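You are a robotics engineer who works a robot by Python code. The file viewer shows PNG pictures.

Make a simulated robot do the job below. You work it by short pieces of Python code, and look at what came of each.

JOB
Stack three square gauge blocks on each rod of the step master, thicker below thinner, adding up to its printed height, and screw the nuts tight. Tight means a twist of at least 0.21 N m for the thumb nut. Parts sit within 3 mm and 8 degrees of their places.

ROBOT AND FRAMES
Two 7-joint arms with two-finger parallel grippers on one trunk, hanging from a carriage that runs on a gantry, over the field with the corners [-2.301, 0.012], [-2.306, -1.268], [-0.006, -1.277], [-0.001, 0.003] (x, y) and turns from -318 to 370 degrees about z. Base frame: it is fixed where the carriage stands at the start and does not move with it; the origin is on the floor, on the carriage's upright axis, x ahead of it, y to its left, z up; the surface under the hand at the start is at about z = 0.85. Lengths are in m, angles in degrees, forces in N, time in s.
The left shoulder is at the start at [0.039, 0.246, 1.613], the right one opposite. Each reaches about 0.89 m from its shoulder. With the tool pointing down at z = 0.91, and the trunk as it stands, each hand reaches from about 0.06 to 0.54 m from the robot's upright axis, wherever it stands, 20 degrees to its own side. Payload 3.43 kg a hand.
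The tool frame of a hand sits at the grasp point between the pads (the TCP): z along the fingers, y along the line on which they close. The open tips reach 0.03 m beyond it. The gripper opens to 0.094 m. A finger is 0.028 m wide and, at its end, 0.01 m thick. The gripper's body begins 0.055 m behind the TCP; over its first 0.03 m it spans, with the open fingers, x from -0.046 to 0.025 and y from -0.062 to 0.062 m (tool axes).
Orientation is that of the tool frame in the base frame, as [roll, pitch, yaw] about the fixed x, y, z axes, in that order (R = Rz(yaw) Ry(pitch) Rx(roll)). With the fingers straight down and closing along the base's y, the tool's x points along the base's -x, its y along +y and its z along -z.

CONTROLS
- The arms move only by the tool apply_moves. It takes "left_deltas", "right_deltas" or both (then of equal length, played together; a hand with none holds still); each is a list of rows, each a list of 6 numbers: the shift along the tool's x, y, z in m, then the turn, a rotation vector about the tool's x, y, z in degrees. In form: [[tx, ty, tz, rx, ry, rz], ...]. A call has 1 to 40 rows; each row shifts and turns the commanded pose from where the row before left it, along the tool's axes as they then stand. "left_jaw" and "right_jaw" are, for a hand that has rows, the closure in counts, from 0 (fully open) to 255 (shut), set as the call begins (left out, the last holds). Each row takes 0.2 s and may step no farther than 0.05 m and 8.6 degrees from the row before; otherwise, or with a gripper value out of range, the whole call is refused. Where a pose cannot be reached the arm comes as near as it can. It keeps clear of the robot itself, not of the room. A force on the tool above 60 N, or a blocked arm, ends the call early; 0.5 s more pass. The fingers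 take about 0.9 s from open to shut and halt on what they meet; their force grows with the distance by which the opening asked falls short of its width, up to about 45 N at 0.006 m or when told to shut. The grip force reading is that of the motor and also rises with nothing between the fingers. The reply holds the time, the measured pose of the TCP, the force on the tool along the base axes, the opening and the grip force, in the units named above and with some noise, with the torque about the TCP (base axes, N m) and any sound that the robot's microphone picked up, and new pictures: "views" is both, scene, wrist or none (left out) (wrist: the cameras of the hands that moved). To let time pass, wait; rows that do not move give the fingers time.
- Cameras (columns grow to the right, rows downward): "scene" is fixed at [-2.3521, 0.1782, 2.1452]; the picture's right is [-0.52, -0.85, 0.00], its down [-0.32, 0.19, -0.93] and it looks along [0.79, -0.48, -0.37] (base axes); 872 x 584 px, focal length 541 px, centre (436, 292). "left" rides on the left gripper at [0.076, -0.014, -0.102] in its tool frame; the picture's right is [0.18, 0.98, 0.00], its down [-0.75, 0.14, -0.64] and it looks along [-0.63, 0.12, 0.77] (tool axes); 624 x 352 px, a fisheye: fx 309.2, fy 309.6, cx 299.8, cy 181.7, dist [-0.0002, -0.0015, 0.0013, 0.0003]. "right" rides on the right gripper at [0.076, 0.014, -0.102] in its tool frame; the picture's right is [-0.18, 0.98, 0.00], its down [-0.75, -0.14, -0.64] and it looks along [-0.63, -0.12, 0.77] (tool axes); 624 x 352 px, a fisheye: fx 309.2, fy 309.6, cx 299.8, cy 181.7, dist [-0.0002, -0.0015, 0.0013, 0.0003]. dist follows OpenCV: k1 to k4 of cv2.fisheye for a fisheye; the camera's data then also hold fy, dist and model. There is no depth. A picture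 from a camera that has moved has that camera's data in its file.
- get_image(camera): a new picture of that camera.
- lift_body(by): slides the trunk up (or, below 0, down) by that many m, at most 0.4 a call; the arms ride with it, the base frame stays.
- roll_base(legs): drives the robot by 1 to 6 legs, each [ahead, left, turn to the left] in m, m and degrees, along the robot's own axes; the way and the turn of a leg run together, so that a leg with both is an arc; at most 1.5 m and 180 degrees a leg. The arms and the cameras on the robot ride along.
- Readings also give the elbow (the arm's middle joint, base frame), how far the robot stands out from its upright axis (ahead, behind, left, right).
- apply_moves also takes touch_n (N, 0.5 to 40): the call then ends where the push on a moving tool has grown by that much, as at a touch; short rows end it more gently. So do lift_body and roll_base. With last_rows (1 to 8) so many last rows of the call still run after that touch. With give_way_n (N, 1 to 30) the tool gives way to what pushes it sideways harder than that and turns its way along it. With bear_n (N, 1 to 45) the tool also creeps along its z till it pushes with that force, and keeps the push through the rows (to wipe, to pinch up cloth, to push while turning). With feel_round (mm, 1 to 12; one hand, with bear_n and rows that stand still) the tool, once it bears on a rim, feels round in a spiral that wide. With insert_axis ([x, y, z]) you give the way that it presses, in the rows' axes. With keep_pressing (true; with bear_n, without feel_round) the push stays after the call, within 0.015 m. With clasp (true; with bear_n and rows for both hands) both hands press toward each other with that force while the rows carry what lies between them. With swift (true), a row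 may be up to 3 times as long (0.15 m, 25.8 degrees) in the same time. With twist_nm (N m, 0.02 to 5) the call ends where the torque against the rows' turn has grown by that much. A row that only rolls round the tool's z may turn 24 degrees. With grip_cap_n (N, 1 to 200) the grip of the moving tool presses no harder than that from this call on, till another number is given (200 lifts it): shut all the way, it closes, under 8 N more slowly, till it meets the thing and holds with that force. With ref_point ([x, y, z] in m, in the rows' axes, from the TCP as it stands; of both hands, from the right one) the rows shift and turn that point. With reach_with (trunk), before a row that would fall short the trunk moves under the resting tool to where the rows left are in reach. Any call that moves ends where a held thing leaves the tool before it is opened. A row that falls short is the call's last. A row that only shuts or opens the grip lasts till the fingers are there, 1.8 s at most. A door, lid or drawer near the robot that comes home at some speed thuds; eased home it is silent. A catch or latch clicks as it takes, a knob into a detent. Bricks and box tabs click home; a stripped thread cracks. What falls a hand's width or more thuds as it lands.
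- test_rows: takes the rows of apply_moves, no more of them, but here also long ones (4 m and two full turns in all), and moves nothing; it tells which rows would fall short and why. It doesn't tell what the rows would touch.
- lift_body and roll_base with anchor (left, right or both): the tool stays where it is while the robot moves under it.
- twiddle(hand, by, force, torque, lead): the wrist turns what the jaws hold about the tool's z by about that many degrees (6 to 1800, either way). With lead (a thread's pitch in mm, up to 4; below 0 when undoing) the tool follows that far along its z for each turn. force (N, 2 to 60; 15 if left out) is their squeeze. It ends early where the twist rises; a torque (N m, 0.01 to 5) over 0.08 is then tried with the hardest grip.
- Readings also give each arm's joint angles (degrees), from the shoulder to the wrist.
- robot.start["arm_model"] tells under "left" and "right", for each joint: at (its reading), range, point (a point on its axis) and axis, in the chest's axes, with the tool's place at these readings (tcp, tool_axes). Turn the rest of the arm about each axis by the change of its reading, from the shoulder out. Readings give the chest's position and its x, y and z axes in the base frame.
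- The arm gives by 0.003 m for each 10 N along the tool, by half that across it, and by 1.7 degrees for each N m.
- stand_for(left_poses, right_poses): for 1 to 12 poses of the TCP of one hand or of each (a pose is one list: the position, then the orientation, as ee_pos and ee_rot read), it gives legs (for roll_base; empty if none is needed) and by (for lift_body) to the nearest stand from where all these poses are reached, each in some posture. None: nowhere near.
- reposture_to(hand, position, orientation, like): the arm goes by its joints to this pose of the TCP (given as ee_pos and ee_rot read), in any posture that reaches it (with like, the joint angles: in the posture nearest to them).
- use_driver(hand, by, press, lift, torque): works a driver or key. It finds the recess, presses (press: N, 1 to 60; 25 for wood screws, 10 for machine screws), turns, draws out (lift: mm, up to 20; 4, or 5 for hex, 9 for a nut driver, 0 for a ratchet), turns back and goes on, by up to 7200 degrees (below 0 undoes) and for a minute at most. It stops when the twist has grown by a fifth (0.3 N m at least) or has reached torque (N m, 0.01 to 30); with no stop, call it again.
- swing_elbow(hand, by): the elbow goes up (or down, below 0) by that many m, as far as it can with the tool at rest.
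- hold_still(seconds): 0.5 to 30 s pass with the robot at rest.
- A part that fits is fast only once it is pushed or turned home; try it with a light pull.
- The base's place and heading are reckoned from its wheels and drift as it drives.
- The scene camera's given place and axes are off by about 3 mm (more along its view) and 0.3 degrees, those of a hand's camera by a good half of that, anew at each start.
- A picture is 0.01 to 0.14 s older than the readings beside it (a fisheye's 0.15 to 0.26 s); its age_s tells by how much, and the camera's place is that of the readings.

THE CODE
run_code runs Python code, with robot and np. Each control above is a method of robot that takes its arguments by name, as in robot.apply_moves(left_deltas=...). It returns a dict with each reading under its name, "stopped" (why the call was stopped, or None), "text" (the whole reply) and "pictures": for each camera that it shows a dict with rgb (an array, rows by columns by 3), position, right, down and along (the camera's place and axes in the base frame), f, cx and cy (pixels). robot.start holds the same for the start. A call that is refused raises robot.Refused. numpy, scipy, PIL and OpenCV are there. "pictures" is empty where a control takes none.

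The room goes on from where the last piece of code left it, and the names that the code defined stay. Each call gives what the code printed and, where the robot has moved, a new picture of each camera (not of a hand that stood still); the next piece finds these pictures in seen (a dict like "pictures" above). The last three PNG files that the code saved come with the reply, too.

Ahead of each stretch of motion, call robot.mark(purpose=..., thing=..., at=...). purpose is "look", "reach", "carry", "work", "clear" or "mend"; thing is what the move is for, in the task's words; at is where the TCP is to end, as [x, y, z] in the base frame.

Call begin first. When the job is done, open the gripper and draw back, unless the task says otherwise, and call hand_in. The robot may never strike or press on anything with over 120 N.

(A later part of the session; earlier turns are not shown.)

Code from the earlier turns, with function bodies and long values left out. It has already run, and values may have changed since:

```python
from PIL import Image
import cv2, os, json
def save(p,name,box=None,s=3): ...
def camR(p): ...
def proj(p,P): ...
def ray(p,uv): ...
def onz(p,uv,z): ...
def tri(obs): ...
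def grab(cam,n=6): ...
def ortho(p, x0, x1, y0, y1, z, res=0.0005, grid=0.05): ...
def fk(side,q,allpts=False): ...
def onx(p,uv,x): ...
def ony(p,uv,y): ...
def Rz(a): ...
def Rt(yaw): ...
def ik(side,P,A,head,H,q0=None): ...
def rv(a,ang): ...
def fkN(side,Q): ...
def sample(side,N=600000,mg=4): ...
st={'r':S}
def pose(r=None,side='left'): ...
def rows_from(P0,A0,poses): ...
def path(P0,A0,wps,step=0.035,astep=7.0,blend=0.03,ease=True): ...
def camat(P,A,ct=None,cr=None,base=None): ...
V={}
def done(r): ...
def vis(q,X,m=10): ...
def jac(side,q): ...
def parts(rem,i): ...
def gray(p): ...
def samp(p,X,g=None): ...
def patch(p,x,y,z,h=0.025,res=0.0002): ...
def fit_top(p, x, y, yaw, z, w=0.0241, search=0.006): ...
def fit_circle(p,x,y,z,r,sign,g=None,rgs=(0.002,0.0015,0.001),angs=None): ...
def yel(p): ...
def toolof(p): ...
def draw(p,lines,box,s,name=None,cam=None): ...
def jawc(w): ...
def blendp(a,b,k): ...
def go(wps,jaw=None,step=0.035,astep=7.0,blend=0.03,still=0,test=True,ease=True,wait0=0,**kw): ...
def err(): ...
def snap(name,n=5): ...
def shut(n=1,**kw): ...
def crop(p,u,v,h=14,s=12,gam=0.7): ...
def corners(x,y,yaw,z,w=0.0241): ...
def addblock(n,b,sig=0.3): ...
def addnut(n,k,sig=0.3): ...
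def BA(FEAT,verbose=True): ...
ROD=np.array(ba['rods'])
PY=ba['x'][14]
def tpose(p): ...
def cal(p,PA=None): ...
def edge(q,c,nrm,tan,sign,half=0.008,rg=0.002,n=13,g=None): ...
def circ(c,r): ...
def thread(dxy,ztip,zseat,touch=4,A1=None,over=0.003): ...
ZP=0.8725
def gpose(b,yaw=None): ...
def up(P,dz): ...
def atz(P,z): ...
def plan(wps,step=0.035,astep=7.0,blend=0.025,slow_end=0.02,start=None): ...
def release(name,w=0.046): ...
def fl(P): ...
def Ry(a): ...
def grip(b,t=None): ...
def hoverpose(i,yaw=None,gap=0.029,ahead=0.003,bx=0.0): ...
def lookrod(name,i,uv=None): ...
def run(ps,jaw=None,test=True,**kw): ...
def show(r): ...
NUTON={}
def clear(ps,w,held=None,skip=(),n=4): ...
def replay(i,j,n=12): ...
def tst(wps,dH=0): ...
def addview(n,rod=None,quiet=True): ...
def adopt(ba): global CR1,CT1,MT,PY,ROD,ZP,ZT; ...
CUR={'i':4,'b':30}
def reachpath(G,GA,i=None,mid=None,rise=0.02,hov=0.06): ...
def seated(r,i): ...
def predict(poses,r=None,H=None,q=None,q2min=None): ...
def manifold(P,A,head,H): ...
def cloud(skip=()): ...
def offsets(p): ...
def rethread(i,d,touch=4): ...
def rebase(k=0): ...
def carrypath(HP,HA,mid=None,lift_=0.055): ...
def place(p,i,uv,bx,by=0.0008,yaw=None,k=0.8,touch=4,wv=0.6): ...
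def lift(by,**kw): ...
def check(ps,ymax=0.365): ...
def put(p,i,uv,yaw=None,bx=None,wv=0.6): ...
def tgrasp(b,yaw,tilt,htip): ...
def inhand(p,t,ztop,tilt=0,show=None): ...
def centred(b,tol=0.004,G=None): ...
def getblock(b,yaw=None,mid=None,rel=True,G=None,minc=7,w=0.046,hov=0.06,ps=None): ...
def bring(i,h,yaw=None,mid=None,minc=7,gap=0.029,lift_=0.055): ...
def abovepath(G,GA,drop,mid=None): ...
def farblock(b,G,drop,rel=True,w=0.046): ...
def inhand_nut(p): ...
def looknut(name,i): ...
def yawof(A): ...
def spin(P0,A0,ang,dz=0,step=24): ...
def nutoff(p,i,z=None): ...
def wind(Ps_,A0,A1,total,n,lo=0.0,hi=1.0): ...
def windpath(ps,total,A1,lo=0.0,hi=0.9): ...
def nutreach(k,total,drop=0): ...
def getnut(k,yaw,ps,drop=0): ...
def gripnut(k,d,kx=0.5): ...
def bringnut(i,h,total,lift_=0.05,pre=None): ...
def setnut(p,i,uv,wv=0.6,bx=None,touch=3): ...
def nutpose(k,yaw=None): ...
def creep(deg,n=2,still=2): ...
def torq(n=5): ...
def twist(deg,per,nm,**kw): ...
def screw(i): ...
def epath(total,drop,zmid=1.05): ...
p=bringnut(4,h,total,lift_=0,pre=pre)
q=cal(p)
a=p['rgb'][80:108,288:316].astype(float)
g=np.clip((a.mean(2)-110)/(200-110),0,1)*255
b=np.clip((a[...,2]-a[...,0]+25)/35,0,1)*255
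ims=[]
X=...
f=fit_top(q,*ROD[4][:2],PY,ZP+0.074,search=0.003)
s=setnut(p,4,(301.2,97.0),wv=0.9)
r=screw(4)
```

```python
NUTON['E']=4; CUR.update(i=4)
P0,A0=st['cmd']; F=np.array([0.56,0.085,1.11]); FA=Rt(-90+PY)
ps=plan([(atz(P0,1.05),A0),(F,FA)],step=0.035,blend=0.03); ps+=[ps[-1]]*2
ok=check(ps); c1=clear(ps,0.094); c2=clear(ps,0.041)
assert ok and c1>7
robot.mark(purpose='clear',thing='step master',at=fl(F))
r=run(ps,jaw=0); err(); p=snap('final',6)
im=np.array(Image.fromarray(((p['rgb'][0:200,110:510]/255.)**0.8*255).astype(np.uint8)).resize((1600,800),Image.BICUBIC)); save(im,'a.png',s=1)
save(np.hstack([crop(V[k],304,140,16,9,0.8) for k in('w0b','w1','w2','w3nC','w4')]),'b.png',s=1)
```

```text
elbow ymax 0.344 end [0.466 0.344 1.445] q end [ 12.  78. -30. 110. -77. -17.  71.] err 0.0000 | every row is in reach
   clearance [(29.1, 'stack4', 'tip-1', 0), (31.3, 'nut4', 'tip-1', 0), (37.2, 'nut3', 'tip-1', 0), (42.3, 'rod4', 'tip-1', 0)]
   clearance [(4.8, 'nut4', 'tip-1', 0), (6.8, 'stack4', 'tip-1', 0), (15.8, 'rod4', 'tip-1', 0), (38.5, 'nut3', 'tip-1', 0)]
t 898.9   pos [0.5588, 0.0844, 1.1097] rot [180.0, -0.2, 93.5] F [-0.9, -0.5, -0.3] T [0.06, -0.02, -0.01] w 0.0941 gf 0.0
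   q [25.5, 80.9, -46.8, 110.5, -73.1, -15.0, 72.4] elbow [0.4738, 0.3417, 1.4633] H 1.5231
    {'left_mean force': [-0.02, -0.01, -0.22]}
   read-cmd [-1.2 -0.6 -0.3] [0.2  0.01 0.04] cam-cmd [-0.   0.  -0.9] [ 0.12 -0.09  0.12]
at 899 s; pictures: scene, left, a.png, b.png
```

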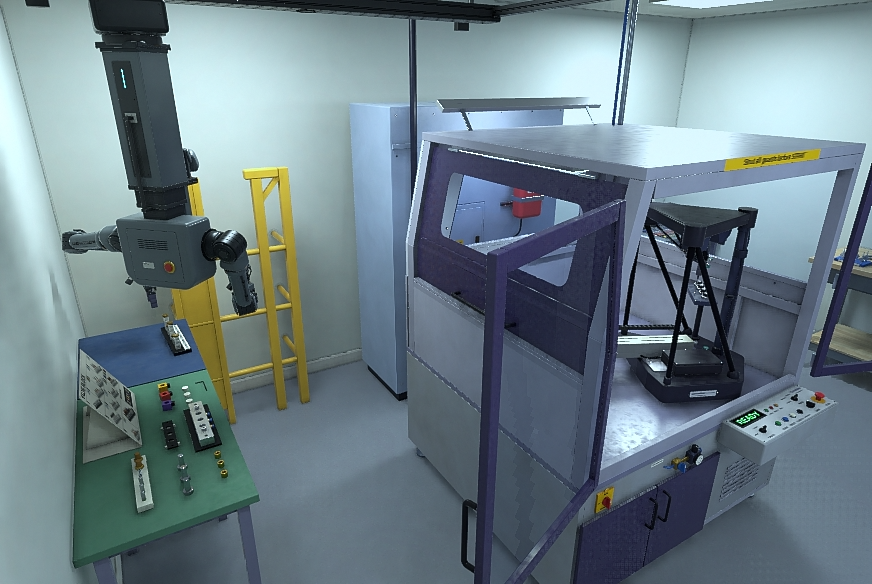

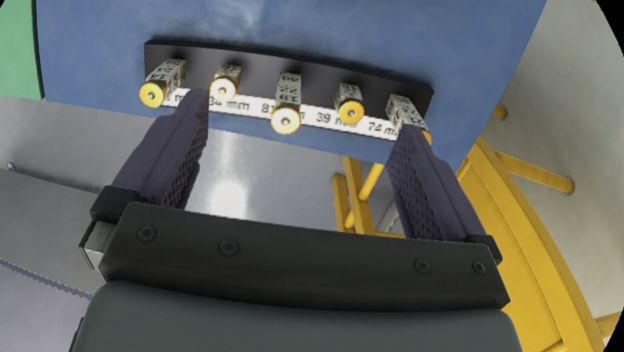

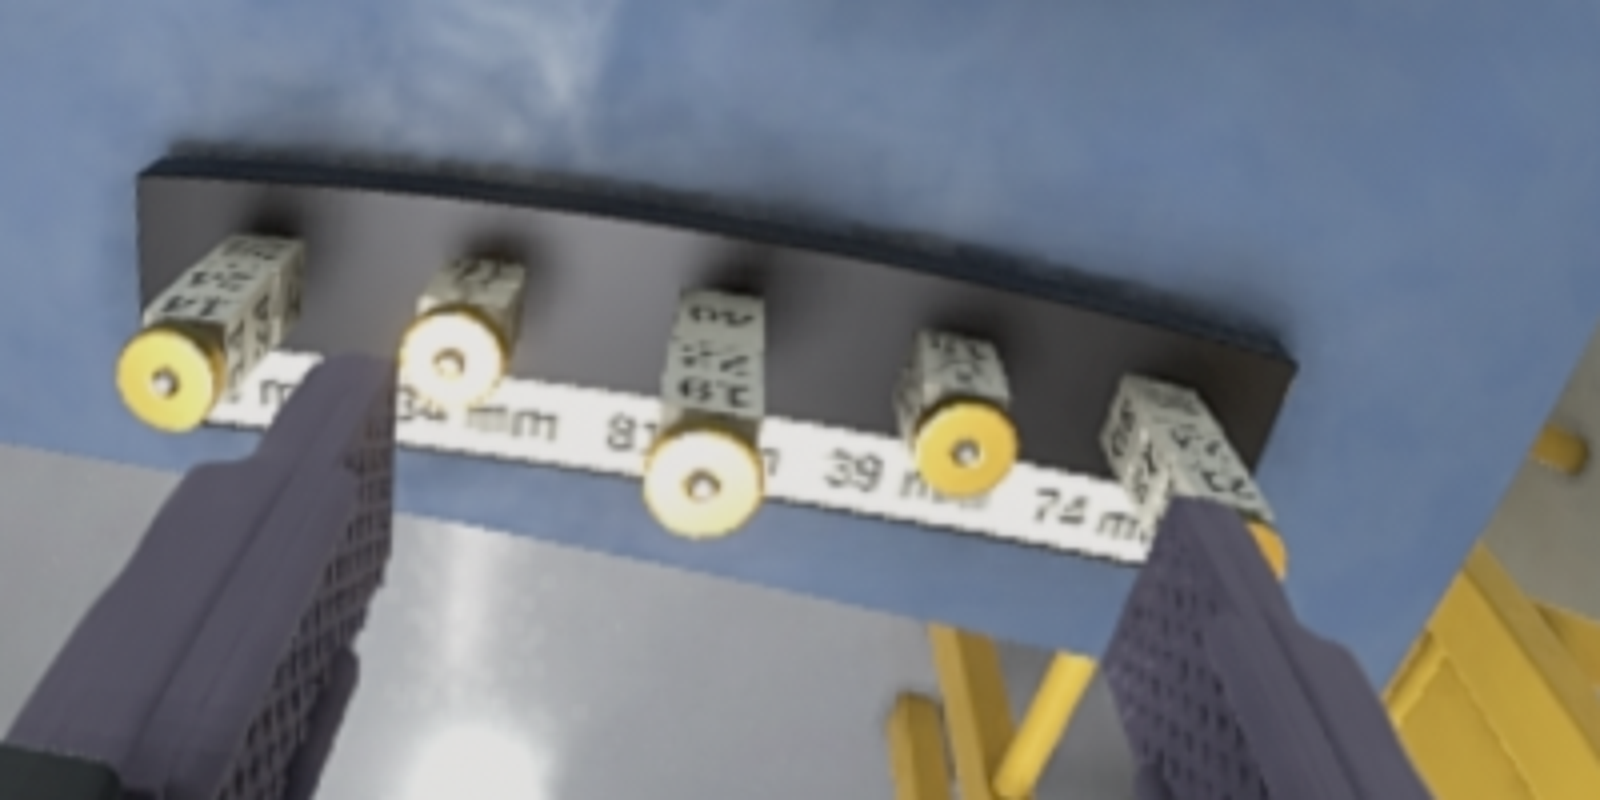

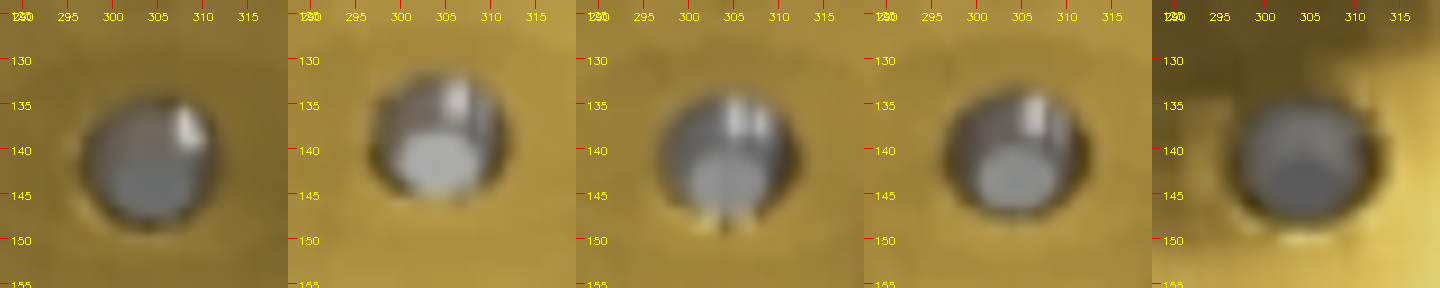

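```python
ST={0:[25,24,14],1:[16,10,8],2:[40,22,19],3:[18,12,9],4:[30,23,21]}
def tile(p,i,h=40,s=8,ov=True):
    q=cal(p); u=proj(q,np.array([[*ROD[i][:2],ZP+sum(ST[i])/1e3*0.75]]))[0]
    u0,v0=int(u[0])-h,int(u[1])-h; a=np.pad(p['rgb'],((80,80),(80,80),(0,0)))[v0+80:v0+80+2*h,u0+80:u0+80+2*h]
    im=np.array(Image.fromarray(a).resize((2*h*s,2*h*s),Image.BICUBIC))
    if ov:
        for z in np.r_[0,np.cumsum(ST[i])]:
            for c in proj(q,corners(*ROD[i][:2],PY,ZP+z/1e3)): cv2.circle(im,(int((c[0]-u0+0.5)*s),int((c[1]-v0+0.5)*s)),3,(255,0,0),-1)
    return im
pf=snap('final2',10)
save(np.hstack([tile(pf,i,36,5) for i in range(5)]),'a.png',s=1)
save(np.hstack([tile(V[k],i,60,3) for i,k in enumerate(('w0b','w1','w2','w3nC','w4'))]),'b.png',s=1)
```

```text
at 899 s; pictures: a.png, b.png
```

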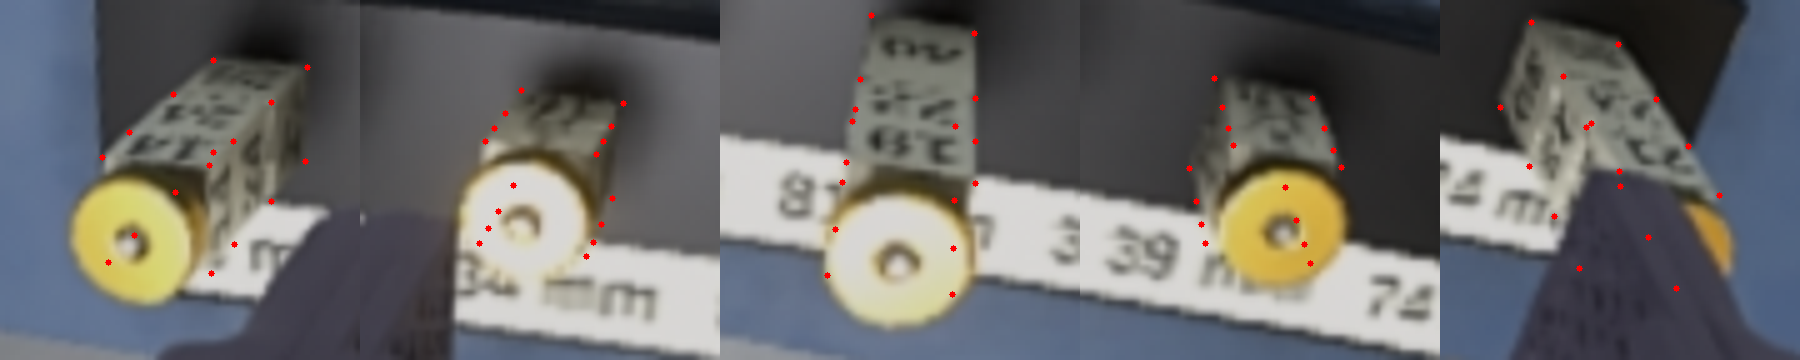

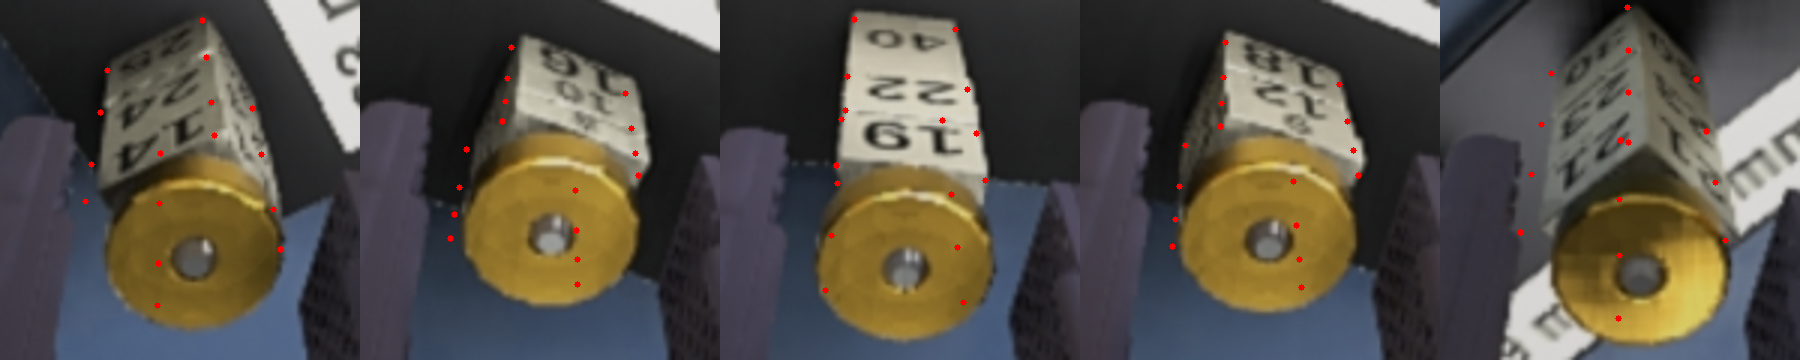

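Request:
hand_in()

```text
Handed in.
```

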